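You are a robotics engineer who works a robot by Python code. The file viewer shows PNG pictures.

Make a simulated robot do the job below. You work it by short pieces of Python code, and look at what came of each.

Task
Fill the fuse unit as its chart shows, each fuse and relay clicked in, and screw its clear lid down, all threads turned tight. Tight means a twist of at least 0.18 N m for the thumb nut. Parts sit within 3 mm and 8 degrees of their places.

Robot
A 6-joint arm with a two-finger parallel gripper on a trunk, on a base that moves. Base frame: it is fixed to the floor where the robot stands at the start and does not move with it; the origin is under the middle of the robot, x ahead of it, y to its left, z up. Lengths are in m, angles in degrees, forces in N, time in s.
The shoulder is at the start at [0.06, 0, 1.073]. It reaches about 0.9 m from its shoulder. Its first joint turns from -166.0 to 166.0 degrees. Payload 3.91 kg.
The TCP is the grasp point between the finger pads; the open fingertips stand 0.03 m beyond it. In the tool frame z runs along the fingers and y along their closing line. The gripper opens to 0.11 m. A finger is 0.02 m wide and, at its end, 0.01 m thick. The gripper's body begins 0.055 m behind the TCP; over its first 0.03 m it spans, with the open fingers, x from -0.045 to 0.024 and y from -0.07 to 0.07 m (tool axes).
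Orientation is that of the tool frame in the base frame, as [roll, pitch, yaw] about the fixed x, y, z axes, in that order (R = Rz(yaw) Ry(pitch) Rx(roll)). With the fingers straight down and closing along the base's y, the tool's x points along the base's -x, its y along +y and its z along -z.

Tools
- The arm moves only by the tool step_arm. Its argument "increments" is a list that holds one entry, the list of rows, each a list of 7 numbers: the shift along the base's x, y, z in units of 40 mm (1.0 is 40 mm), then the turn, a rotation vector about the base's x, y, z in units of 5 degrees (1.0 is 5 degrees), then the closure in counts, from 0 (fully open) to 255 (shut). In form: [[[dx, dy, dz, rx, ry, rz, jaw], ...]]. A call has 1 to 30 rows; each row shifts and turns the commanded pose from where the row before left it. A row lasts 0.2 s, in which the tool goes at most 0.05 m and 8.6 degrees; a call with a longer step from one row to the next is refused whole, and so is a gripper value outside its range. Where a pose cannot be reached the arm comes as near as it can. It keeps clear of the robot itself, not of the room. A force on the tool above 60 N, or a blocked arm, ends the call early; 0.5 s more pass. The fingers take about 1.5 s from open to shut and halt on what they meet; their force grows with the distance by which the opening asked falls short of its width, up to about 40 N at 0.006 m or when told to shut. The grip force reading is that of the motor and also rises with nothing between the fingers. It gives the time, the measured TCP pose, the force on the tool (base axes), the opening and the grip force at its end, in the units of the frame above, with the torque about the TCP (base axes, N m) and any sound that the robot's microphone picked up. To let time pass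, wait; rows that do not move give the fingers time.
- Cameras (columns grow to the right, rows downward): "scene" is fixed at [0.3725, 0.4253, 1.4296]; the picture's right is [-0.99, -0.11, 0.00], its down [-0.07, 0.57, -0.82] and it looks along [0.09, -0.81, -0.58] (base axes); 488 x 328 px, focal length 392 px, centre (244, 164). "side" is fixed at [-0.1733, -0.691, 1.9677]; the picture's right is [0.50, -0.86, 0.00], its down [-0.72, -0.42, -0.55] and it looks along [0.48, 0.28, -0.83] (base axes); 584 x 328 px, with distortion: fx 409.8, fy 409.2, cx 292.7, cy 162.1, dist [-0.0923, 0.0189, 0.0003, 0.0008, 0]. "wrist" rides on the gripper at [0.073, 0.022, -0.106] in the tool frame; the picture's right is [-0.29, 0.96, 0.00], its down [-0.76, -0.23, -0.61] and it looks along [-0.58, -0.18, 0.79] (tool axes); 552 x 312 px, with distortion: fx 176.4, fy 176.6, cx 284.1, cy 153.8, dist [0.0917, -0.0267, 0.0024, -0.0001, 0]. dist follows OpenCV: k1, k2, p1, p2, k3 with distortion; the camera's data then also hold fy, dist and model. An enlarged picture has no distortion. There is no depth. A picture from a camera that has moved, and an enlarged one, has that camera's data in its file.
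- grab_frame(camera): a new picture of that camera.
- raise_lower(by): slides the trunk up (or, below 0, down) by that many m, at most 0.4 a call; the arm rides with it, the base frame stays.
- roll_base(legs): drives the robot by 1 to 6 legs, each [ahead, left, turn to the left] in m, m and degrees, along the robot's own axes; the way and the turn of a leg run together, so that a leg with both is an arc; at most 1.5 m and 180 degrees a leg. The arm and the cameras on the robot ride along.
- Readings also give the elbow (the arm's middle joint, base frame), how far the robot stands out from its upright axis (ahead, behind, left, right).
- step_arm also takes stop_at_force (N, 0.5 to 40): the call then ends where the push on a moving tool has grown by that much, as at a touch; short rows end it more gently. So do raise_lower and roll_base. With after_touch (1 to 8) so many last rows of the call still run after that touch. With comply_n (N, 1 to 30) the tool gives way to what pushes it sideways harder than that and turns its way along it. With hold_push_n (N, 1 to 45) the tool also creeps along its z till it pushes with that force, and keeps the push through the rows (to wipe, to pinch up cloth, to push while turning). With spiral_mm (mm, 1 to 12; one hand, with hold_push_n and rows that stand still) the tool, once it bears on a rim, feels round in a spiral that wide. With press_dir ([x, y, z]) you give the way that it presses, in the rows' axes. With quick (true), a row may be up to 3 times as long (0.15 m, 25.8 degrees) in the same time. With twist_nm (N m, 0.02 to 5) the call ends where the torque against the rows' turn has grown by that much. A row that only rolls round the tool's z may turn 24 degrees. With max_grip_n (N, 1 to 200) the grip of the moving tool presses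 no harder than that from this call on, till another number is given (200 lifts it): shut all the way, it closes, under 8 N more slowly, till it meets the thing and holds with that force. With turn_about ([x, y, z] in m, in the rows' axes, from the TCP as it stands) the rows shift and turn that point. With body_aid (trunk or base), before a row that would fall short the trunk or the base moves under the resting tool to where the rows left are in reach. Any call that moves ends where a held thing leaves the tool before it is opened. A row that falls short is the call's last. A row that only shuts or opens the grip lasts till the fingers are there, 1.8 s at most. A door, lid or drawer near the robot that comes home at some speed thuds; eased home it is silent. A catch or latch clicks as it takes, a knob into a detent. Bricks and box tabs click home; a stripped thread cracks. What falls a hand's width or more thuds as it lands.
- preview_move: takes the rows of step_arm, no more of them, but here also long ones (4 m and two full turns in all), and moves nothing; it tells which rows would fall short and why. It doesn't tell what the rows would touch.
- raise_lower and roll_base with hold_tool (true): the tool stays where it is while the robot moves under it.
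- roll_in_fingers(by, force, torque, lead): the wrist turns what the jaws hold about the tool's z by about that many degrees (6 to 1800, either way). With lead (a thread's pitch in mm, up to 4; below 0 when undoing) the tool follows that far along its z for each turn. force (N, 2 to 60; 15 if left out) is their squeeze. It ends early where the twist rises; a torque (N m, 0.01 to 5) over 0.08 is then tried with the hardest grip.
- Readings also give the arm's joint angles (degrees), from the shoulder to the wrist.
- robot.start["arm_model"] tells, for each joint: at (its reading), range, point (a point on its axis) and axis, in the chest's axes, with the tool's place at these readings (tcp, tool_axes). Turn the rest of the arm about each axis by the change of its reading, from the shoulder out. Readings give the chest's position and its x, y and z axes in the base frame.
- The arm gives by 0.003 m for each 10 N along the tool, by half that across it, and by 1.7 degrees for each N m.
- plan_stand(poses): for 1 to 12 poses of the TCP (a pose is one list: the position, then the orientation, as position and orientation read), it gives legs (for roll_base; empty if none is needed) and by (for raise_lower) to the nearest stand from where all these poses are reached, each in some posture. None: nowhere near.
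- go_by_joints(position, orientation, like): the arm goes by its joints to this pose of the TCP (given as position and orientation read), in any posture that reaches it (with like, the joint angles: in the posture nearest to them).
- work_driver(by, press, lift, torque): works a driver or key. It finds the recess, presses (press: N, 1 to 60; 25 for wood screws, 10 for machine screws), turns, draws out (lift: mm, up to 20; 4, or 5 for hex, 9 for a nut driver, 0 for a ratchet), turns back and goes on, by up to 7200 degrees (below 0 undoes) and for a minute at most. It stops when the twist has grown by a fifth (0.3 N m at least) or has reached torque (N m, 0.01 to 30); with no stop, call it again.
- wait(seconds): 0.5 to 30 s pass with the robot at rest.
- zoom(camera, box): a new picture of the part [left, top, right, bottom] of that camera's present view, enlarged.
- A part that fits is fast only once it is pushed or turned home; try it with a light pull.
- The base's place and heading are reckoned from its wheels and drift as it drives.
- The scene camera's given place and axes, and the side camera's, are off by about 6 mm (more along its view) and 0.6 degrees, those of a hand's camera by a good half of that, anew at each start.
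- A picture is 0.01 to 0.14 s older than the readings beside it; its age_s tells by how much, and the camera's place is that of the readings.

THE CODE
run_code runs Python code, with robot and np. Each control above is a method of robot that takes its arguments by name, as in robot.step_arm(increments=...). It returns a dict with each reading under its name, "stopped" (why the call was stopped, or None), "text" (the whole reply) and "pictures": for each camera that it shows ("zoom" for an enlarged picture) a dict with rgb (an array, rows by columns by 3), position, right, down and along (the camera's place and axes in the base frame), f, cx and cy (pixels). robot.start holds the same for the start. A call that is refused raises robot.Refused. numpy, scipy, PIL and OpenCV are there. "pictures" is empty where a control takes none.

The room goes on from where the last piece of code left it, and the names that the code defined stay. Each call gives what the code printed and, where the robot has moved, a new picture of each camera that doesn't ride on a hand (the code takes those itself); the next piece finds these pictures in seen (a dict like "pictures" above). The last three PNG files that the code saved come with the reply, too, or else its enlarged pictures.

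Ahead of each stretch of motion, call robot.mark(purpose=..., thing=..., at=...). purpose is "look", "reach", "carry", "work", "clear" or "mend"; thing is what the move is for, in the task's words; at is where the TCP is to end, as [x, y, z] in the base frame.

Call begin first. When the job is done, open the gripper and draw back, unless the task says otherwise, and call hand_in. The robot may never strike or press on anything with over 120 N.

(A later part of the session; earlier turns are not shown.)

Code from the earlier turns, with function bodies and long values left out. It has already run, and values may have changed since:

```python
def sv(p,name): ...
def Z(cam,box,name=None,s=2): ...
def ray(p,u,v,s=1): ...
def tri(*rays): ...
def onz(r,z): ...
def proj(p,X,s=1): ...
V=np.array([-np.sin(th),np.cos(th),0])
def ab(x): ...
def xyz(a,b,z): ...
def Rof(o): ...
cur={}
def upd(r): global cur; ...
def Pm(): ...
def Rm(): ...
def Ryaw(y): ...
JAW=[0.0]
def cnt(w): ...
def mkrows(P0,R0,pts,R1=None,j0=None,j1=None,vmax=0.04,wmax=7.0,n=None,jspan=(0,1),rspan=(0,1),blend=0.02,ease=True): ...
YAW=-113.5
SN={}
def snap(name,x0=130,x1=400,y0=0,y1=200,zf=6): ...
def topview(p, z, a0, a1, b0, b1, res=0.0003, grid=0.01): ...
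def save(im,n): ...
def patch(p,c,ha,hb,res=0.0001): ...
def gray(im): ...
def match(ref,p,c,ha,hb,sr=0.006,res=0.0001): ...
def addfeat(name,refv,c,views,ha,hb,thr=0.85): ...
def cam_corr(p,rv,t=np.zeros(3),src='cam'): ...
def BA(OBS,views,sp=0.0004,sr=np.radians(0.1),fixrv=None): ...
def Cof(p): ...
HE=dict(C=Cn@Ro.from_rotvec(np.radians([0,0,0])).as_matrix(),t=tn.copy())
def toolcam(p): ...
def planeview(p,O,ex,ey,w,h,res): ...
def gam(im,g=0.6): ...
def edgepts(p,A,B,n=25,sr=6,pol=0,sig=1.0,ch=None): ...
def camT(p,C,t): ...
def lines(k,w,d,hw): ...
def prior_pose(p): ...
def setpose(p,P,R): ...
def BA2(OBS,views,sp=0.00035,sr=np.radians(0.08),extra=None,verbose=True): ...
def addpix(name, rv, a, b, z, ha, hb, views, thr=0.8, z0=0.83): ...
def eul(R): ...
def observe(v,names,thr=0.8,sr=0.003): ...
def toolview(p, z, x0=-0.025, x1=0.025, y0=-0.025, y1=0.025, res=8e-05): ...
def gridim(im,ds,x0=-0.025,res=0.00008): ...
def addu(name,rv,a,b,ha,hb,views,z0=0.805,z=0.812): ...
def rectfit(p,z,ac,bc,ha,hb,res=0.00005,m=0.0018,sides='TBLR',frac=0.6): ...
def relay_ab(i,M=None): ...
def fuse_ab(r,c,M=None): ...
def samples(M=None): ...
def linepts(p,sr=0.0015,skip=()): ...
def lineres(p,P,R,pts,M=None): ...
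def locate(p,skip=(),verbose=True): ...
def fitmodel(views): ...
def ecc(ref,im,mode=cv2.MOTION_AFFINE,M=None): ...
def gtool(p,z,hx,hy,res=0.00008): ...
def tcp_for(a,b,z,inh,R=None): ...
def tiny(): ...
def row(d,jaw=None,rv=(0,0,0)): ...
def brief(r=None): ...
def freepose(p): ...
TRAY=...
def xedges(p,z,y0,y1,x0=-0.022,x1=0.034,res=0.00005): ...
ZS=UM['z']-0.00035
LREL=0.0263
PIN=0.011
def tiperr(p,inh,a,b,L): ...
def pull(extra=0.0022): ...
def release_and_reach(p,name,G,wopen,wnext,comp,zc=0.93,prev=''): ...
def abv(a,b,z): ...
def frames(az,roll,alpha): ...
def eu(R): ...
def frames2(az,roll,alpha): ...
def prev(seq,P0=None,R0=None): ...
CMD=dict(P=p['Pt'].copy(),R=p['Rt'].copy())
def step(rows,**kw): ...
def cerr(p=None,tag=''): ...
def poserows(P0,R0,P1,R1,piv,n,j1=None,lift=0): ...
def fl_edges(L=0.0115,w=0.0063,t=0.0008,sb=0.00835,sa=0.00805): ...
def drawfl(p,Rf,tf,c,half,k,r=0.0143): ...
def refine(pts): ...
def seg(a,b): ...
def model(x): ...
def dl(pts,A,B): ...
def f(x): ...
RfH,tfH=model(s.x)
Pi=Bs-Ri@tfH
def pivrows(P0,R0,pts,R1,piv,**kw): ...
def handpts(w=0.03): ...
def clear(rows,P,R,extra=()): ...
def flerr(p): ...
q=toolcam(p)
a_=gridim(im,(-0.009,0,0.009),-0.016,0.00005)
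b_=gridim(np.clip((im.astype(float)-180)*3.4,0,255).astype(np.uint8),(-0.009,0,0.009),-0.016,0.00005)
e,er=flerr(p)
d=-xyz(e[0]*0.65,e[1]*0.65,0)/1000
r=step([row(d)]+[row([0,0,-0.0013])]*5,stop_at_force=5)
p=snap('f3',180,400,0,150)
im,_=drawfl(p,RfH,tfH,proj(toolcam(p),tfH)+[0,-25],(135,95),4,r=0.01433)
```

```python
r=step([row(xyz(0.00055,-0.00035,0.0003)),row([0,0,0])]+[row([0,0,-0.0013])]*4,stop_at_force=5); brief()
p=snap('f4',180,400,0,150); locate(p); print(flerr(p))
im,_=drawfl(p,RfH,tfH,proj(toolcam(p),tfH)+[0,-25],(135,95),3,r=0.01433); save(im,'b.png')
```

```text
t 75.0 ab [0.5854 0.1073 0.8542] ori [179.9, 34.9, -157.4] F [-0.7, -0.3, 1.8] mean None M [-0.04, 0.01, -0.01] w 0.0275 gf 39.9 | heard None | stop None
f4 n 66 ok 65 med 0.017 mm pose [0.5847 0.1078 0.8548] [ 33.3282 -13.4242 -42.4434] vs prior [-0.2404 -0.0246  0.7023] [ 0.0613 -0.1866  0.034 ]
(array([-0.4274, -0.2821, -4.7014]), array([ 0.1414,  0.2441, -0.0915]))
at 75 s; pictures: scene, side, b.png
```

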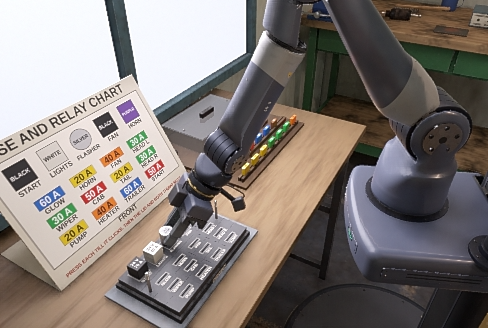

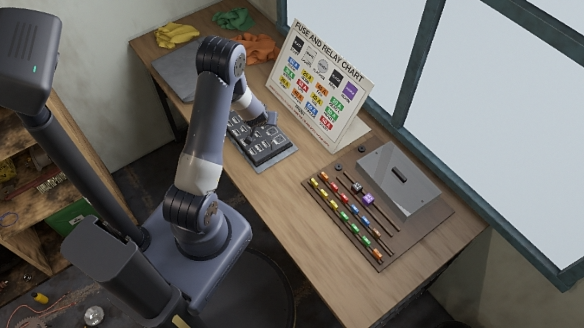

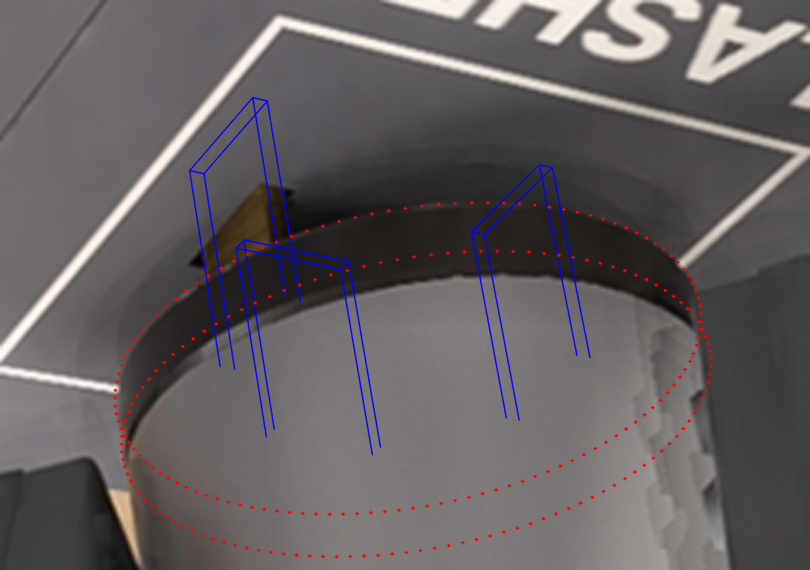

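```python
r=step([row([0,0,-0.002])]*9,stop_at_force=20); brief()
p=snap('f5',180,400,0,150); locate(p); print(flerr(p))
im,_=drawfl(p,RfH,tfH,proj(toolcam(p),tfH)+[0,-25],(135,95),3,r=0.01433); save(im,'b.png')
```

```text
t 77.1 ab [0.5848 0.1081 0.848 ] ori [-179.8, 35.4, -157.3] F [-2.4, -1.7, 1.2] mean None M [0.0, 0.0, 0.02] w 0.0275 gf 40.0 | heard snap | stop stopped in row 8: the force on the tool changed by as much as was asked; the commanded pose now lies on the row's line, as far along as the tool got
f5 n 65 ok 64 med 0.017 mm pose [0.5842 0.1074 0.849 ] [ 33.6964 -13.7024 -42.343 ] vs prior [-0.6464 -0.8026  0.9057] [ 0.1227 -0.1382  0.0951]
(array([ -0.6049,  -0.4727, -10.3439]), array([ 0.3677, -0.1527, -0.0645]))
at 77 s; pictures: scene, side, b.png
```

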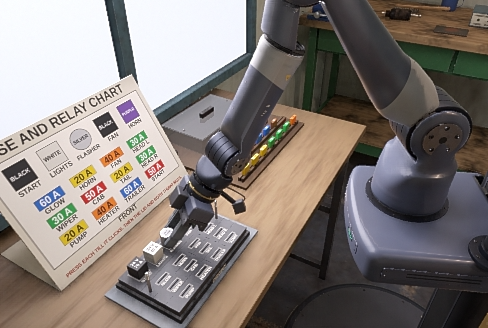

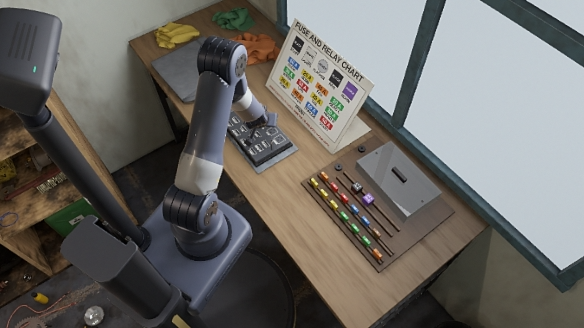

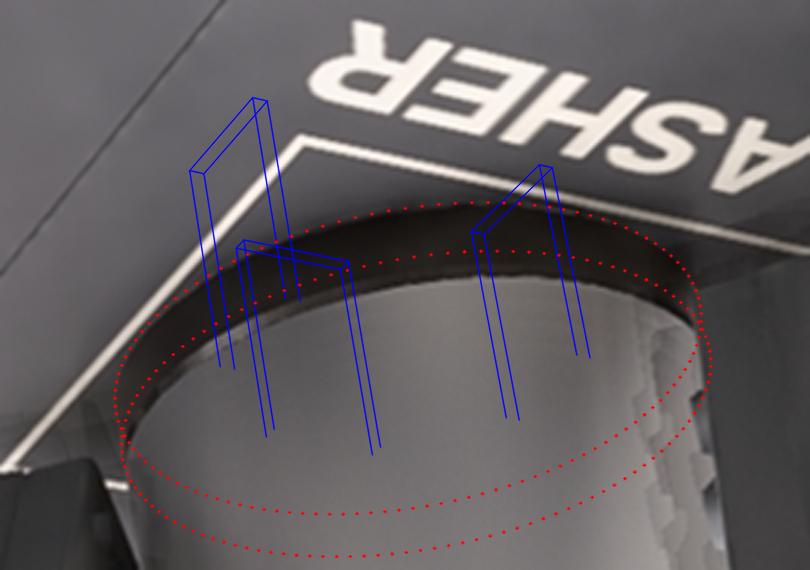

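```python
pull(0.002)
p=snap('f6',180,400,0,150); locate(p); print(flerr(p)); tiny()
```

```text
t 78.0 ab [0.5848 0.1081 0.848 ] ori [-179.7, 35.2, -157.2] F [-2.7, -0.4, -8.5] mean [-3.67, -0.5, -8.21] M [0.02, -0.08, 0.0] w 0.0275 gf 40.1 | heard None | stop None
f6 n 65 ok 64 med 0.016 mm pose [0.5842 0.1074 0.8491] [ 33.6203 -13.6716 -42.3325] vs prior [-0.6204 -0.775   0.9658] [ 0.1923 -0.1541  0.0827]
(array([ -0.6201,  -0.4951, -10.345 ]), array([ 0.3069, -0.1012, -0.0486]))
at 78 s; pictures: scene, side
```

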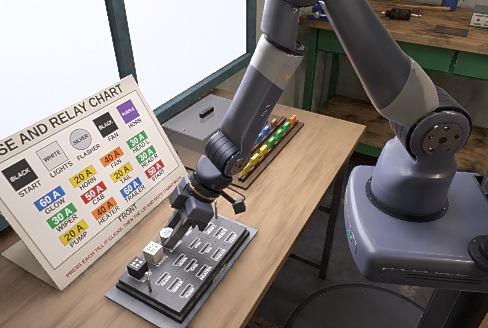

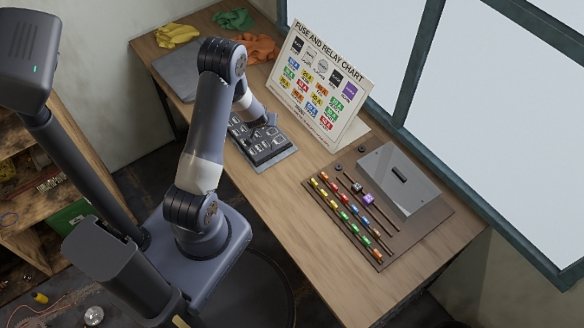

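```python
TAIL=(0.010,0.007,0.004,0.001)
def arc(P0,R0,Hh,R1,zc=0.935,j1=None,first=None,**kw):
    top=Hh+[0,0,sum(TAIL)]
    pts=[np.r_[P0[:2],zc] if first is None else first,np.r_[Hh[:2],max(zc-0.005,top[2]+0.03)],top]
    L=sum(np.linalg.norm(b-a) for a,b in zip([P0]+pts[:-1],pts))
    rows=mkrows(P0,R0,pts,R1,j1=j1,jspan=(0.2,0.8),blend=0.04,vmax=0.044,**kw)
    return rows+[row([0,0,-z],rows[-1][6]) for z in TAIL]
def light(name):
    g=robot.grab_frame(camera='wrist')['pictures']['wrist']; p=dict(g); p.update(P=Pm(),R=Rm(),name=name)
    for k in('position','right','down','along'): p[k]=np.array(p[k])
    setpose(p,*prior_pose(p)); return p
P0,R0=p['Pt'].copy(),p['Rt'].copy(); CMD.update(P=P0.copy(),R=R0.copy())
robot.mark(purpose='clear',thing='silver flasher',at=list(P0+[0,0,0.05]))
r=step([row([0,0,0],cnt(0.035))]); brief(); cerr()
g=TRAY['k2']; G=xyz(g[0],g[1],g[2]+0.011); Hh=G+[0,0,0.032]
robot.mark(purpose='reach',thing='black relay',at=list(G))
rows=arc(P0,R0,Hh,Ryaw(YAW),j1=cnt(0.042),first=P0+[0,0,0.06]-0.04*R0[:,2],rspan=(0.15,0.85),wmax=6)
print(len(rows),clear(rows,P0,R0).min(0)); print(robot.preview_move(increments=[rows])['text'])
r=step(rows); brief(); print(r['joint angles'])
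p=snap('h4',240,340,50,150); setpose(p,*prior_pose(p)); cerr(p)
save(gridim(gam(topview(p,g[2],g[0]-.025,g[0]+.025,g[1]-.025,g[1]+.025,0.00008,0)),(-.011,0,.011)),'a.png')
```

```text
t 79.5 ab [0.5848 0.1081 0.8482] ori [-179.7, 35.2, -157.2] F [0.0, 1.5, -0.3] mean [-0.07, -0.38, -0.67] M [-0.02, 0.0, 0.03] w 0.0354 gf 0.0 | heard None | stop None
  actual-cmd  [ 0.56  0.74 -0.85] [-0.24  0.09 -0.06]
20 [0.0479 0.0955 0.0953 0.8313]
every row is in reach
t 84.5 ab [ 0.6832 -0.2829  0.8743] ori [179.8, -0.3, -113.5] F [-0.1, 0.1, -0.9] mean None M [-0.01, -0.02, -0.04] w 0.0422 gf 0.0 | heard None | stop None
[35.7, 52.0, 0.0, 78.4, -0.4, 49.7, -102.5]
  actual-cmd  [1.48 2.25 0.59] [-0.27  0.18 -0.1 ]
at 84 s; pictures: scene, side, a.png
```

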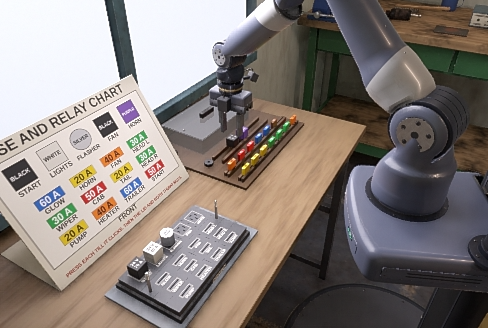

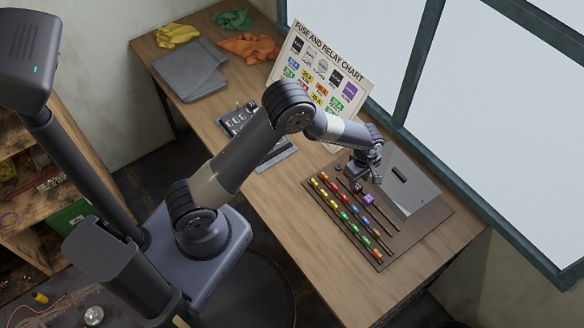

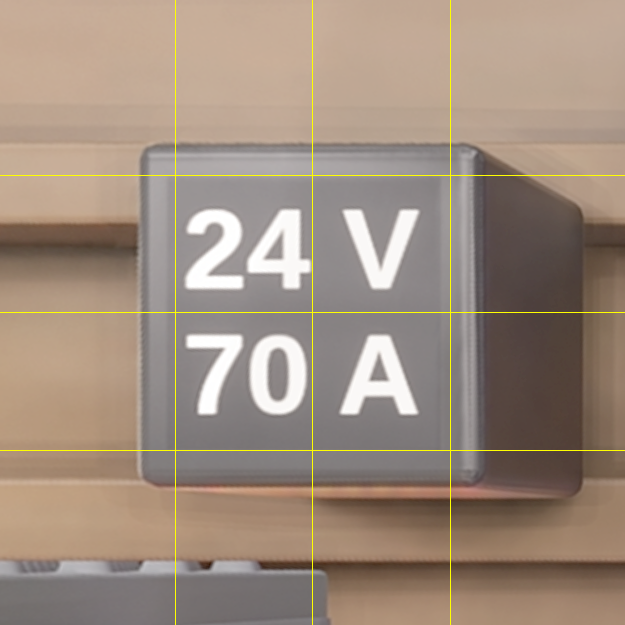

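```python
def descend_close(p,G,wd,name,gain=0.8):
    d=G-p['Pt']; d[:2]*=gain; rv=-xyz(*eul(p['Rt']))*0.5
    fr=np.array([0.15,0.2,0.2,0.2,0.15,0.1]); lat=np.array([0.6,0.4,0,0,0,0])
    j=np.linspace(JAW[0],cnt(wd),7)[1:]
    rows=[row(np.r_[d[:2]*l,d[2]*f],jj,rv*l) for f,l,jj in zip(fr,lat,j)]
    r=step(rows,stop_at_force=6); brief()
    if r['stopped']: raise RuntimeError('stopped on the way down')
    r=step([row([0,0,0],255)]); brief()
    p=snap(name,240,340,70,165); setpose(p,*prior_pose(p)); cerr(p); print('err',ab(p['Pt']-G)*1000,eul(p['Rt'])); return p
def near(ed,x,tol=0.0012,strongest=True):
    c=[(m,xx) for xx,m in ed if abs(xx-x)<tol]; return float(max(c)[1]) if c else None
def inhand_relay(p,x0,z0):
    cx,cz=HE['t'][0],HE['t'][2]; ed=xedges(p,0.012,-0.002,0.009); D=0.012-cz
    ap=lambda x,z:cx-(cx-x)*D/(z-cz)
    x1=near(ed,ap(x0-0.01358,z0+0.0008),0.0015); x3=near(ed,ap(x0+0.014,z0+0.0261),0.0012)
    k1,k3=(cx-x1)/D,(cx-x3)/D; d=(0.02758-0.0008*k1+0.0261*k3)/(k1-k3); xs=cx-k3*(d+0.0261)-0.014
    l1=near(ed,ap(xs-0.011,d+cz),0.0005); l2=near(ed,ap(xs+0.011,d+cz),0.0005); out=[(xs,d+cz)]
    if l1 and l2:
        d2=D*0.022/(l2-l1); out.append((cx-(cx-(l1+l2)/2)*d2/D,d2+cz)); out.append((cx-k3*(d2+0.0261)-0.014,d2+cz))
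    print('in hand (sil, label, bottom)',np.round(np.array(out)*1000,2).tolist(),'guess',np.round([x0*1000,z0*1000],2)); o=np.mean(out,0); return np.array([o[0],0,o[1]])
p=descend_close(p,G,0.038,'g4c')
t_=p['Rt'].T@(xyz(g[0],g[1]+0.0005,g[2])-p['Pt']); inh=inhand_relay(p,t_[0],t_[2])
save(gridim(gam(toolview(p,inh[2],x1=0.035)),(-.011,0,.011)),'a.png')
```

```text
t 86.4 ab [ 0.6801 -0.2842  0.8419] ori [179.9, -0.1, -113.6] F [-0.9, -0.1, -0.4] mean None M [0.0, 0.0, 0.02] w 0.0389 gf 0.1 | heard None | stop None
t 86.9 ab [ 0.6802 -0.2838  0.8423] ori [180.0, -0.1, -113.6] F [1.6, -1.1, 0.2] mean [0.93, -0.16, 0.24] M [-0.06, -0.02, -0.03] w 0.027 gf 39.9 | heard None | stop None
  actual-cmd  [0.67 2.66 0.71] [-0.27  0.11 -0.11]
err [-0.5173  0.8633  0.1118] [-0.1337  0.0186 -0.062 ]
in hand (sil, label, bottom) [[-0.63, 11.74], [0.01, 10.75], [-0.22, 10.75]] guess [ 0.34 11.11]
at 87 s; pictures: scene, side, a.png
```

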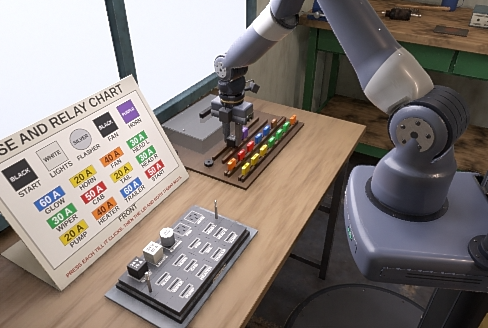

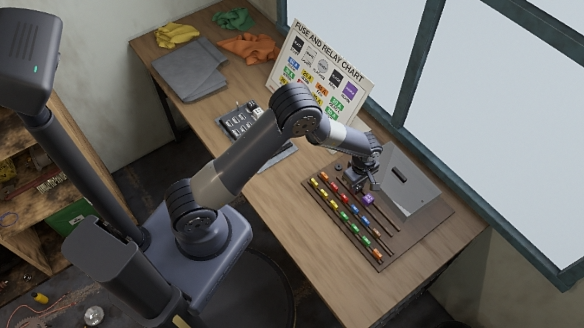

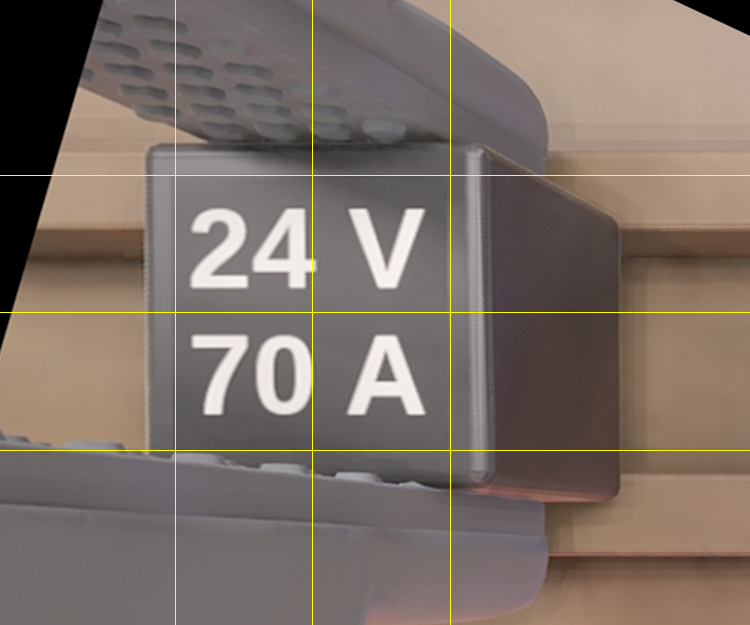

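```python
def carry(name,a,b,inh,L,pin,tag,h=0.007,box=(220,420,0,170),comp=(0,0,0),skip=()):
    T=tcp_for(a,b,ZS+0.0006+inh[2]+L,inh); Hh=T+[0,0,pin-0.0006+h]-xyz(*comp)
    robot.mark(purpose='carry',thing=name,at=list(T))
    rows=arc(CMD['P'],CMD['R'],Hh,Ryaw(YAW))
    r=step(rows); brief()
    p=snap(tag,*box); locate(p,skip); cerr(p); print('tip',tiperr(p,inh,a,b,L+pin)); return p,T
def align(p,inh,a,b,Lt,tag,h=2.2,gain=0.75,box=(220,420,0,170),skip=()):
    e=tiperr(p,inh,a,b,Lt); rv=-xyz(*eul(p['Rt']))*0.5
    d=-xyz(e[0]*gain,e[1]*gain,(e[2]-h)*0.9)/1000-np.cross(np.radians(rv),[0,0,-(inh[2]+Lt)])
    r=step([row(d*np.array([0.7,0.7,0.55]),rv=rv),row(d*np.array([0.3,0.3,0.45])),row([0,0,0])]); brief()
    p=snap(tag,*box); locate(p,skip); cerr(p); print('tip',tiperr(p,inh,a,b,Lt)); return p
a_,b_=relay_ab(3); inh=np.array([-0.0002,0,0.011])
p,T=carry('black relay to FAN',a_,b_,inh,LREL,PIN,'k1',box=(200,420,0,170))
inh=inhand_relay(p,inh[0],inh[2])
ref=gtool(SN['u1'],0.0119,0.012,0.0095); print(ecc(ref,gtool(p,0.0119,0.012,0.0095)))
tiny()
```

```text
t 91.4 ab [0.5965 0.0759 0.8704] ori [-179.9, -0.2, -113.5] F [0.2, -0.3, 0.2] mean None M [0.02, 0.03, -0.02] w 0.027 gf 40.0 | heard None | stop None
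k1 n 86 ok 84 med 0.013 mm pose [0.5967 0.0746 0.8709] [-0.1495 -0.0356 -0.0093] vs prior [ 0.1324 -0.8188  0.066 ] [0.0939 0.0483 0.0554]
  actual-cmd  [1.3  0.79 0.85] [-0.15 -0.04 -0.01]
tip [1.335  0.6641 7.848 ]
in hand (sil, label, bottom) [[-0.54, 11.55], [-0.03, 10.75], [-0.21, 10.75]] guess [-0.2 11. ]
(0.9987840087885966, array([[ 1.0093,  0.0039,  2.0169],
       [ 0.0023,  1.0104, -2.7092]], dtype=float32))
at 91 s; pictures: scene, side
```

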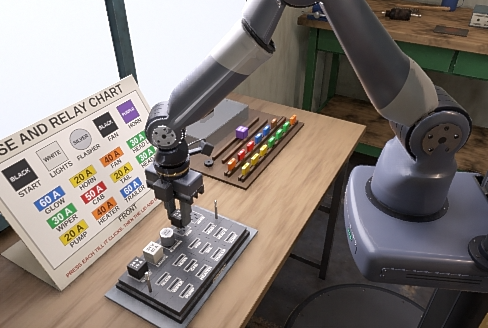

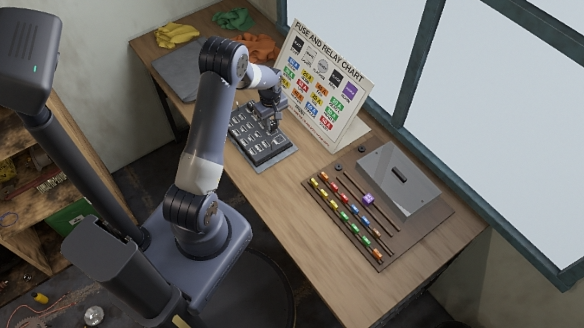

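```python
inh=np.array([-0.00005,0,0.01075])
def insert(p,inh,a,b,Lt,tag,name,T,gain=0.7,depth=4.0,box=(220,420,0,170),skip=(),fs=5):
    robot.mark(purpose='work',thing=name,at=list(T))
    e=tiperr(p,inh,a,b,Lt); d=-xyz(e[0]*gain,e[1]*gain,0)/1000; n=int(np.ceil((e[2]+depth)/1.4))
    r=step([row(d)]+[row([0,0,-(e[2]+depth)/1000/n])]*n,stop_at_force=fs); brief()
    p=snap(tag,*box); locate(p,skip); print('tip',tiperr(p,inh,a,b,Lt)); return p
BX=(200,400,0,170)
p=align(p,inh,a_,b_,LREL+PIN,'k2',box=BX)
p=insert(p,inh,a_,b_,LREL+PIN,'k3','black relay into FAN',T,box=BX); tiny()
```

```text
t 92.1 ab [0.5957 0.0746 0.8642] ori [-179.9, -0.2, -113.5] F [-0.7, -0.2, -0.3] mean None M [0.01, -0.01, 0.01] w 0.027 gf 40.3 | heard None | stop None
k2 n 61 ok 61 med 0.012 mm pose [0.5962 0.0737 0.8649] [-0.1265 -0.0428 -0.0301] vs prior [ 0.133  -0.8276  0.5872] [0.1155 0.0071 0.0201]
  actual-cmd  [1.8  0.27 0.17] [-0.2  -0.06 -0.03]
tip [ 0.8463 -0.4317  2.1139]
t 93.5 ab [0.5946 0.0756 0.8605] ori [-179.8, -0.2, -113.5] F [0.7, -2.0, 1.3] mean None M [-0.09, -0.01, 0.0] w 0.027 gf 40.5 | heard None | stop None
k3 n 57 ok 57 med 0.013 mm pose [0.5952 0.0743 0.8614] [-0.1459 -0.0757 -0.0254] vs prior [-0.0317 -0.902   0.8188] [ 0.1287  0.0331 -0.0021]
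tip [-0.1305  0.2162 -1.4136]
at 94 s; pictures: scene, side
```

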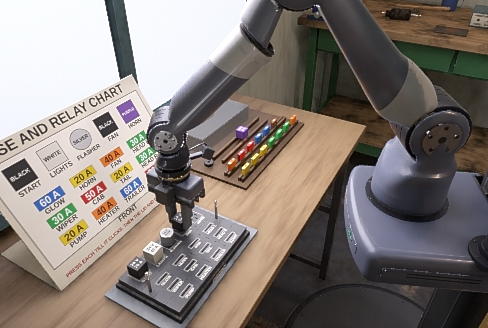

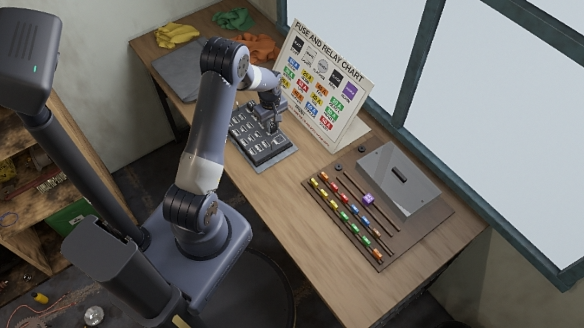

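```python
def press_pull(inh,a,b,L,tag,force=20,n=12,box=(220,420,0,170),skip=(),ex=0.0018):
    r=step([row([0,0,-0.002])]*n,stop_at_force=force); brief(); heard=r.get('heard')
    p=snap(tag+'a',*box); locate(p,skip); e1=tiperr(p,inh,a,b,L); print('bottom',e1)
    if not heard: print('NO CLICK'); return p,False
    pull(ex)
    p=snap(tag+'b',*box); locate(p,skip); e2=tiperr(p,inh,a,b,L); print('bottom after pull',e2)
    return p,bool(e2[2]-e1[2]<0.25)
p,ok=press_pull(inh,a_,b_,LREL,'k4',box=BX); print(ok); tiny()
```

```text
t 96.0 ab [0.5949 0.0743 0.8517] ori [180.0, -0.2, -113.4] F [-1.5, -1.9, 2.2] mean None M [0.06, 0.11, 0.02] w 0.027 gf 40.2 | heard snap | stop stopped in row 10: the force on the tool changed by as much as was asked; the commanded pose now lies on the row's line, as far along as the tool got
k4a n 55 ok 55 med 0.012 mm pose [0.5954 0.0744 0.8526] [-0.179   0.112   0.0198] vs prior [ 0.7717 -0.2403  0.2823] [ 0.1076  0.0327 -0.0111]
bottom [0.0042 0.2518 0.8562]
t 96.8 ab [0.5949 0.0743 0.8517] ori [179.7, -0.4, -113.5] F [-2.3, -1.7, -5.9] mean [-1.45, -1.46, -6.48] M [0.03, 0.08, -0.04] w 0.027 gf 40.4 | heard None | stop None
k4b n 55 ok 55 med 0.012 mm pose [0.5955 0.0744 0.8526] [-0.2468  0.1886  0.0168] vs prior [ 0.8877 -0.1389  0.3253] [ 0.1708 -0.0643  0.0399]
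bottom after pull [0.0159 0.2635 0.8342]
True
at 97 s; pictures: scene, side
```

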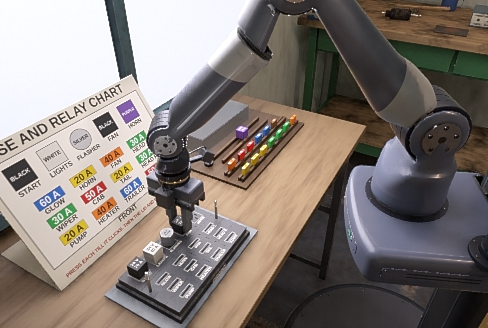

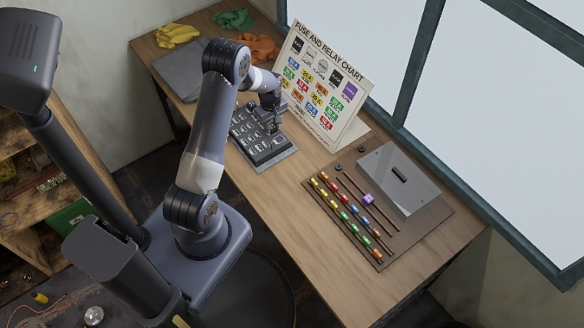

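```python
def release_reach(p,prev,wopen,name,g,dz,wnext,tag,hover=0.032,comp=(0,0,0)):
    P0,R0=p['Pt'].copy(),p['Rt'].copy(); CMD.update(P=P0.copy(),R=R0.copy())
    robot.mark(purpose='clear',thing=prev,at=list(P0+[0,0,0.05]))
    r=step([row([0,0,0],cnt(wopen))])
    G=xyz(g[0],g[1],g[2]+dz); Hh=G+[0,0,hover]-xyz(*comp)
    robot.mark(purpose='reach',thing=name,at=list(G))
    r=step(arc(P0,R0,Hh,Ryaw(YAW),j1=cnt(wnext))); brief()
    p=snap(tag,240,340,50,150); setpose(p,*prior_pose(p)); cerr(p)
    return p,G
def partview(p,g,ds=(-.011,0,.011)): return gridim(gam(topview(p,g[2],g[0]-.025,g[0]+.025,g[1]-.025,g[1]+.025,0.0001,0)),ds,res=0.0001)
g=TRAY['pu']=(0.6811,-0.3404,0.8306)
p,G=release_reach(p,'black relay',0.036,'purple relay',g,0.011,0.042,'h5',comp=(0.0005,0.001,0.0005))
save(partview(p,g),'a.png')
```

```text
t 102.9 ab [ 0.6808 -0.3431  0.875 ] ori [-179.9, -0.1, -113.4] F [0.3, 0.7, -0.7] mean None M [-0.02, 0.01, 0.04] w 0.0416 gf 0.1 | heard None | stop None
  actual-cmd  [-0.83 -1.13  1.44] [-0.11 -0.08  0.1 ]
at 103 s; pictures: scene, side, a.png
```

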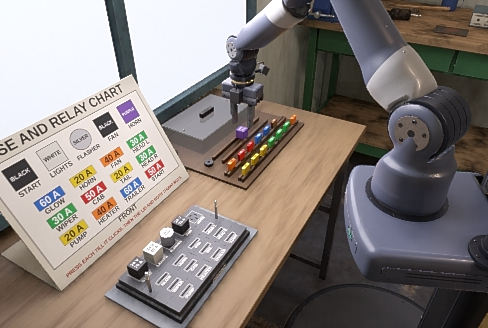

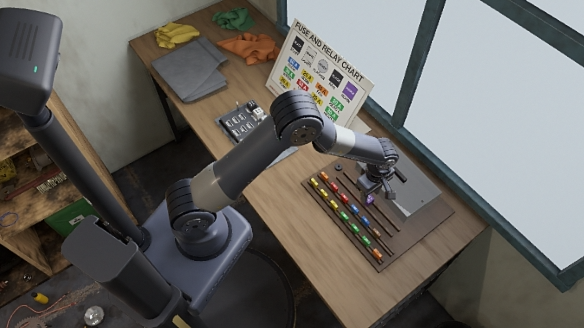

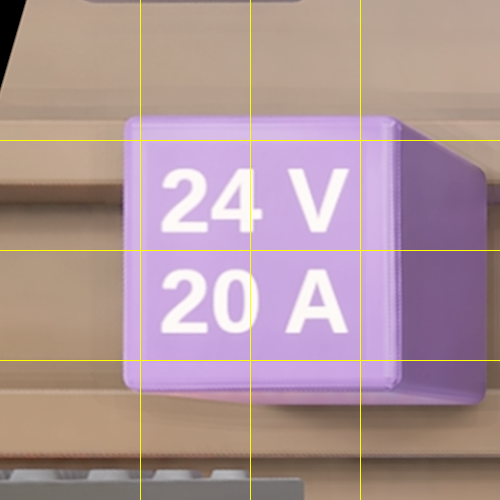

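```python
G=G-0.0007*V
p=descend_close(p,G,0.038,'g5c')
t_=p['Rt'].T@(xyz(g[0],g[1]-0.0007,g[2])-p['Pt']); inh=inhand_relay(p,t_[0],t_[2])
assert 0.026<cur['width']<0.028
a_,b_=relay_ab(4); BX=(200,420,10,190)
p,T=carry('purple relay to HORN',a_,b_,inh,LREL,PIN,'p1',box=BX)
inh=inhand_relay(p,inh[0],inh[2])
save(gridim(gam(toolview(p,inh[2],x1=0.035),1),(-.011,0,.011)),'a.png')
```

```text
t 104.8 ab [ 0.6817 -0.3392  0.8398] ori [180.0, 0.0, -113.3] F [0.3, 0.4, -0.4] mean None M [0.0, 0.01, 0.0] w 0.0375 gf 0.1 | heard None | stop None
t 105.5 ab [ 0.6826 -0.3395  0.8414] ori [179.9, 0.0, -113.3] F [0.4, 0.2, 0.5] mean [-0.1, 0.03, -0.23] M [0.01, -0.01, -0.04] w 0.0263 gf 39.7 | heard None | stop None
  actual-cmd  [0.63 0.6  1.  ] [-0.09  0.08  0.14]
err [ 1.1955  1.4483 -0.4448] [-0.0333  0.1241  0.0888]
in hand (sil, label, bottom) [[0.92, 9.62], [0.66, 10.18], [0.68, 10.18]] guess [ 1.44 10.56]
t 109.9 ab [0.596  0.0304 0.8706] ori [179.9, -0.1, -113.3] F [0.0, 0.4, -0.2] mean None M [0.0, -0.01, 0.01] w 0.0263 gf 40.2 | heard None | stop None
p1 n 54 ok 54 med 0.011 mm pose [0.5958 0.0301 0.8713] [0.0877 0.0565 0.1165] vs prior [-0.0884 -0.3542  0.6005] [ 0.1761 -0.0426 -0.0198]
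  actual-cmd  [0.43 0.29 2.3 ] [0.09 0.06 0.12]
tip [0.383  0.3646 9.2988]
in hand (sil, label, bottom) [[0.88, 9.66], [0.49, 10.4], [0.58, 10.4]] guess [ 0.75 10.  ]
at 110 s; pictures: scene, side, a.png
```

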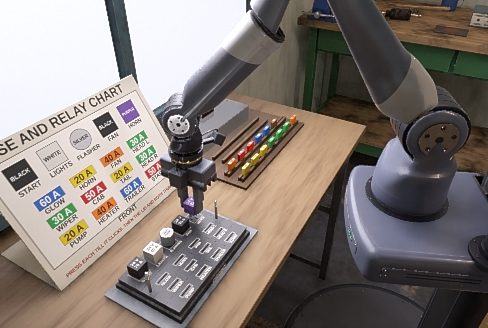

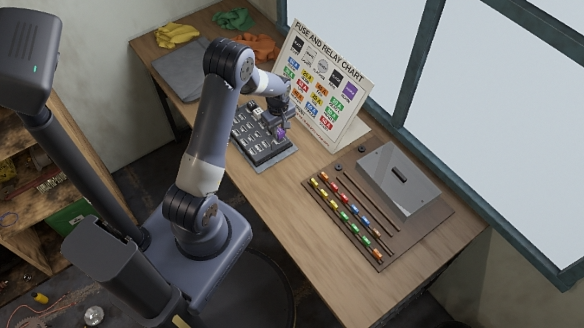

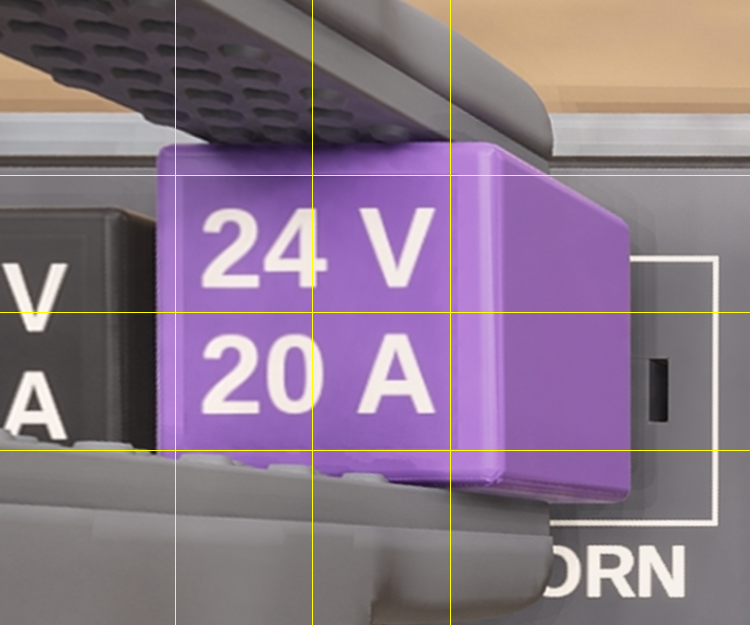

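```python
inh=np.array([0.00065,0,0.0102])
p=align(p,inh,a_,b_,LREL+PIN,'p2',box=BX)
p=insert(p,inh,a_,b_,LREL+PIN,'p3','purple relay into HORN',T,box=BX)
if tiperr(p,inh,a_,b_,LREL+PIN)[2]<-1.0:
    p,ok=press_pull(inh,a_,b_,LREL,'p4',box=BX,n=13); print(ok)
tiny()
```

```text
t 110.6 ab [0.5952 0.0298 0.8643] ori [179.9, -0.1, -113.3] F [0.5, -1.1, -0.3] mean None M [-0.01, 0.01, -0.01] w 0.0263 gf 40.3 | heard None | stop None
p2 n 53 ok 53 med 0.011 mm pose [0.5948 0.0289 0.866 ] [0.0801 0.0366 0.1111] vs prior [ 0.1218 -0.7183  1.1224] [ 0.1418 -0.0858 -0.0091]
  actual-cmd  [-0.25 -0.64  3.19] [0.12 0.06 0.17]
tip [-0.5922 -0.7807  3.7793]
t 112.7 ab [0.5953 0.0315 0.8582] ori [180.0, -0.1, -113.3] F [0.8, -0.2, -0.1] mean None M [-0.03, -0.05, -0.04] w 0.0263 gf 40.2 | heard None | stop stopped in row 7: the force on the tool changed by as much as was asked; the commanded pose now lies on the row's line, as far along as the tool got
p3 n 51 ok 51 med 0.008 mm pose [0.5954 0.0299 0.8594] [ 0.0535 -0.0662  0.1212] vs prior [ 0.2701 -0.8492  1.0156] [ 0.1277 -0.077  -0.0065]
tip [ 0.1402  0.2668 -2.8138]
t 115.0 ab [0.5949 0.03   0.8519] ori [180.0, 0.0, -113.4] F [0.6, -0.6, 1.7] mean None M [0.0, -0.03, -0.01] w 0.0263 gf 40.2 | heard snap | stop stopped in row 9: the force on the tool changed by as much as was asked; the commanded pose now lies on the row's line, as far along as the tool got
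p4a n 39 ok 39 med 0.008 mm pose [0.5955 0.0299 0.8521] [ 0.063  -0.0106  0.1116] vs prior [ 0.8924 -0.2105  0.5671] [ 0.0348 -0.0651  0.0581]
bottom [0.167  0.2495 0.8441]
t 115.9 ab [0.5948 0.0301 0.8519] ori [180.0, -0.1, -113.4] F [1.5, -1.8, -7.2] mean [1.17, -1.35, -6.88] M [0.02, -0.08, -0.05] w 0.0263 gf 40.1 | heard None | stop None
p4b n 39 ok 39 med 0.009 mm pose [0.5955 0.0299 0.8521] [ 0.0166 -0.0283  0.1172] vs prior [ 0.9062 -0.2029  0.5687] [ 0.058  -0.0721  0.0625]
bottom after pull [0.1614 0.2554 0.854 ]
True
at 116 s; pictures: scene, side
```

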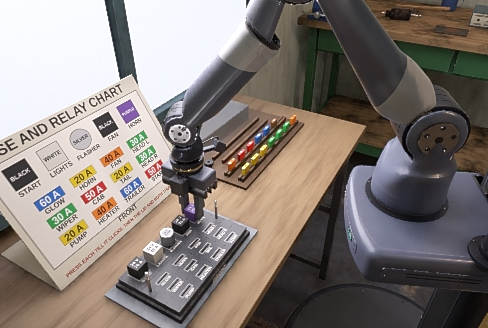

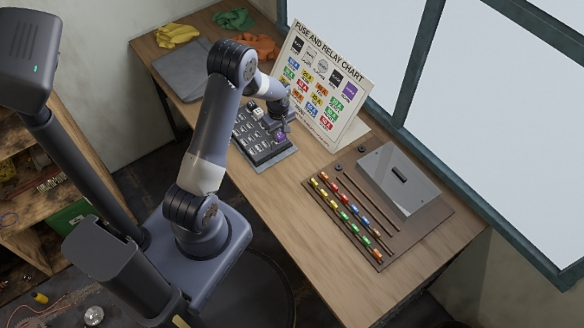

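```python
for i,n in enumerate(['y1','y2','y3','g1','g2','g3','o2']): TRAY[n]=(0.5812,-0.1871-0.0511*i,0.8253+0.0001*i)
for i,n in enumerate(['o1','r1','r2','b1','b2']): TRAY[n]=(0.6243,-0.1871-0.0511*i,0.8252+0.0001*i)
g=TRAY['b1']
p,G=release_reach(p,'purple relay',0.035,'60 A fuse',g,0.016,0.024,'h6',hover=0.028)
save(partview(p,g,(-0.0146,-0.0045,0.0045,0.0146)),'a.png')
```

```text
t 121.9 ab [ 0.6247 -0.3398  0.8695] ori [-179.6, -0.2, -113.9] F [1.2, 0.3, -0.6] mean None M [0.02, 0.0, 0.02] w 0.0244 gf 0.0 | heard None | stop None
  actual-cmd  [ 0.22 -0.36  0.36] [-0.19 -0.38 -0.42]
at 122 s; pictures: scene, side, a.png
```

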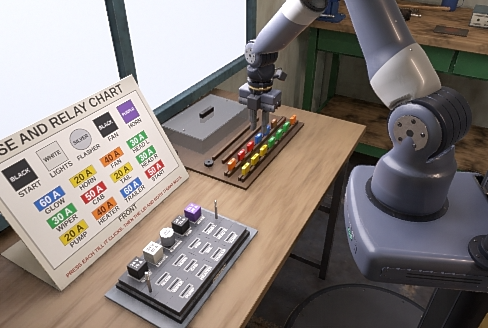

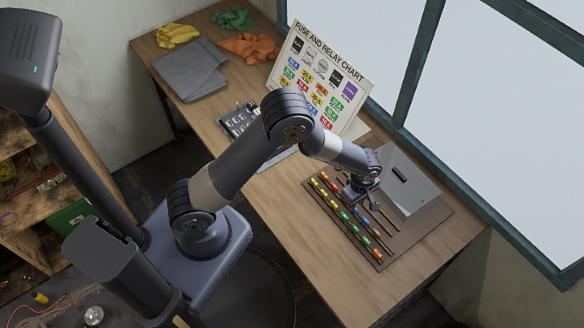

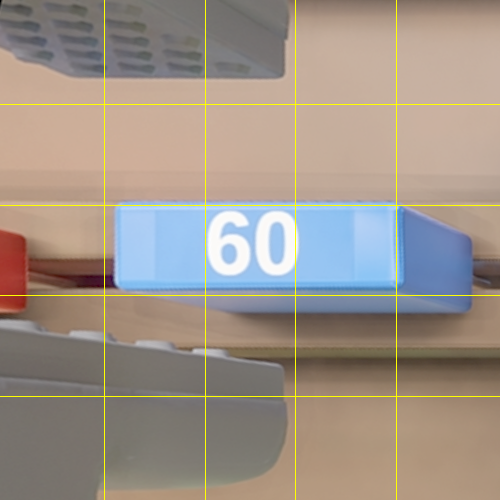

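```python
G=G-0.0005*V
p=descend_close(p,G,0.018,'g6c')
t_=p['Rt'].T@(xyz(g[0],g[1]-0.0005,g[2])-p['Pt']); print(t_)
save(gridim(gam(toolview(p,t_[2],x1=0.035,res=0.00005),0.9),(-0.0146,-0.0045,0.0045,0.0146),res=0.00005),'a.png')
print([(round(float(x)*1000,2),round(float(m),1)) for x,m in xedges(p,0.016,-0.0035,-0.0005) if m>2])
print([(round(float(x)*1000,2),round(float(m),1)) for x,m in xedges(p,0.016,0.001,0.005) if m>2])
```

```text
t 123.7 ab [ 0.6255 -0.34    0.8416] ori [-179.7, -0.1, -113.3] F [-0.4, -0.6, -0.1] mean None M [-0.01, -0.02, 0.0] w 0.0188 gf 0.1 | heard None | stop None
t 124.3 ab [ 0.6254 -0.34    0.8419] ori [-179.7, -0.1, -113.3] F [-0.2, -0.6, 1.0] mean [-0.14, -0.11, 0.54] M [-0.03, -0.01, -0.01] w 0.0079 gf 40.1 | heard None | stop None
  actual-cmd  [0.81 0.62 1.85] [-0.17 -0.43 -0.05]
err [0.6385 1.0119 1.4944] [-0.082  -0.2401  0.1564]
[0.001  0.0007 0.0175]
[(-12.83, 12.1), (-12.3, 3.5), (-8.97, 3.9), (-3.47, 6.7), (-2.29, 2.9), (1.3, 8.6), (2.54, 5.1), (3.74, 5.3), (4.98, 8.9), (10.82, 6.6), (14.29, 5.7), (14.69, 5.4), (15.13, 14.8), (15.64, 6.2), (15.92, 2.2)]
[(10.84, 3.7), (14.47, 6.7), (14.78, 3.1), (15.24, 13.8), (15.75, 11.6), (23.76, 6.6)]
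at 124 s; pictures: scene, side, a.png
```

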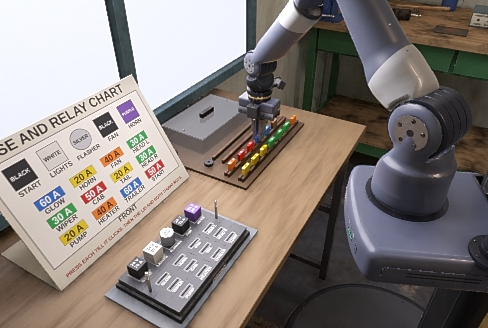

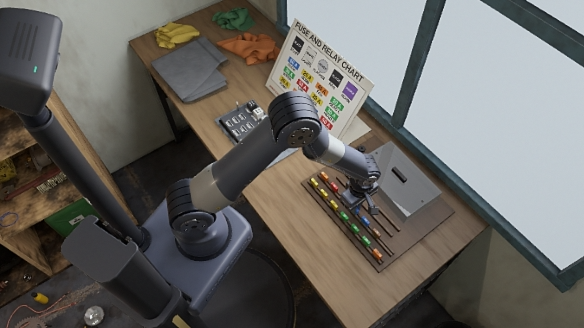

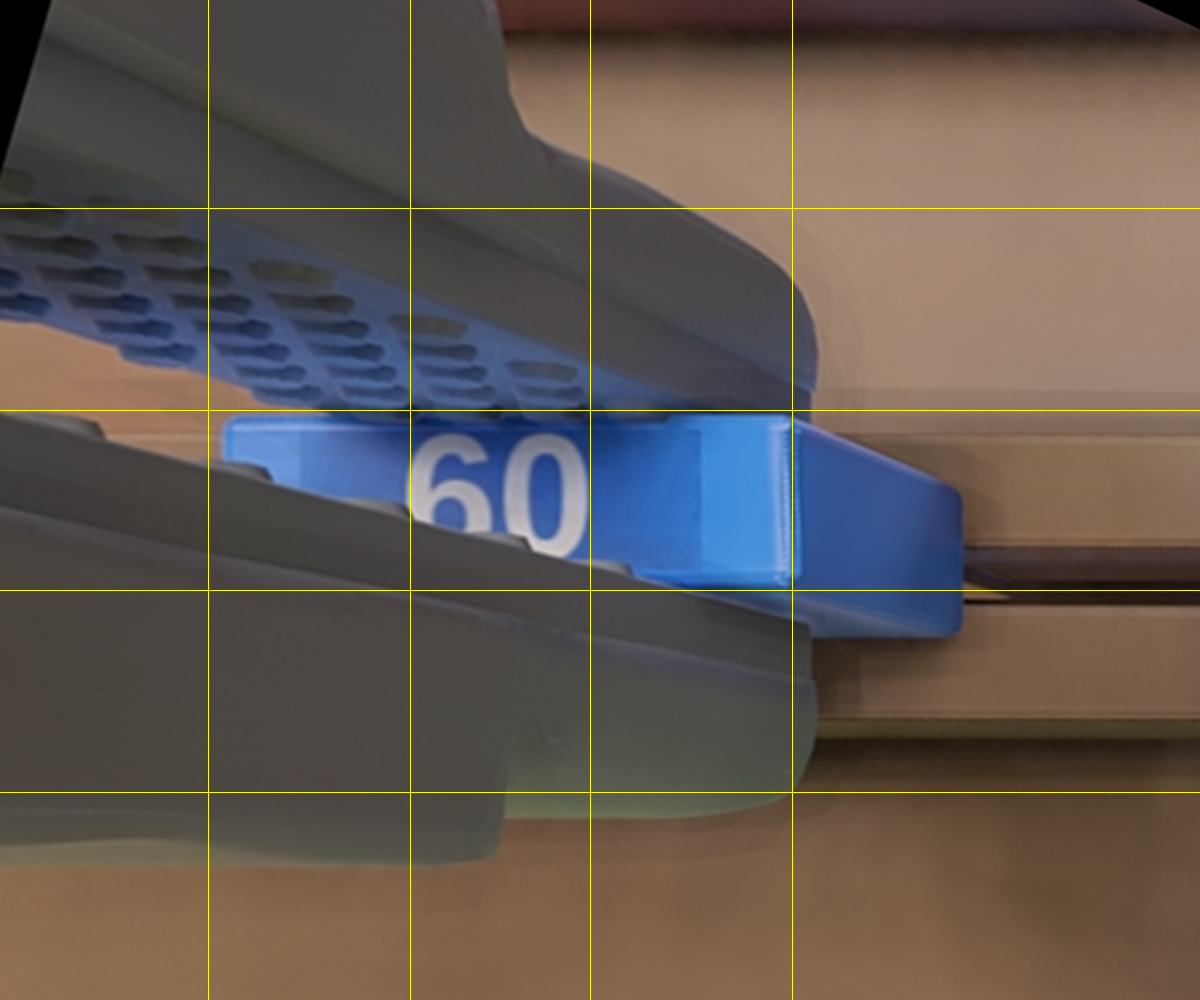

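```python
LF=0.0213; BL=0.0127
inh=np.array([0.00016,0,0.0173])
a_,b_=fuse_ab(0,0); BX=(200,420,0,170)
p,T=carry('60 A fuse to GLOW',a_,b_,inh,LF,BL,'q1',h=0.008,box=BX)
save(gridim(gam(toolview(p,inh[2]+LF+BL,x0=-0.025,x1=0.045,y0=-0.015,y1=0.015,res=0.00005),0.9),(-0.013,0,0.013),res=0.00005),'a.png')
Q=Z('scene',[135,245,180,290],'b.png')
```

```text
t 129.4 ab [0.5472 0.1979 0.8749] ori [-179.7, -0.1, -113.3] F [0.3, -0.7, -0.7] mean None M [-0.01, -0.01, 0.02] w 0.0079 gf 40.0 | heard None | stop None
q1 n 59 ok 57 med 0.011 mm pose [0.5479 0.1975 0.8761] [-0.0149 -0.1799  0.1884] vs prior [ 0.7195 -0.3953  1.05  ] [0.1513 0.0867 0.0083]
  actual-cmd  [0.44 0.33 2.07] [-0.01 -0.18  0.19]
tip [ 0.6016  0.3148 10.0665]
at 129 s; pictures: scene, side, a.png, b.png
```

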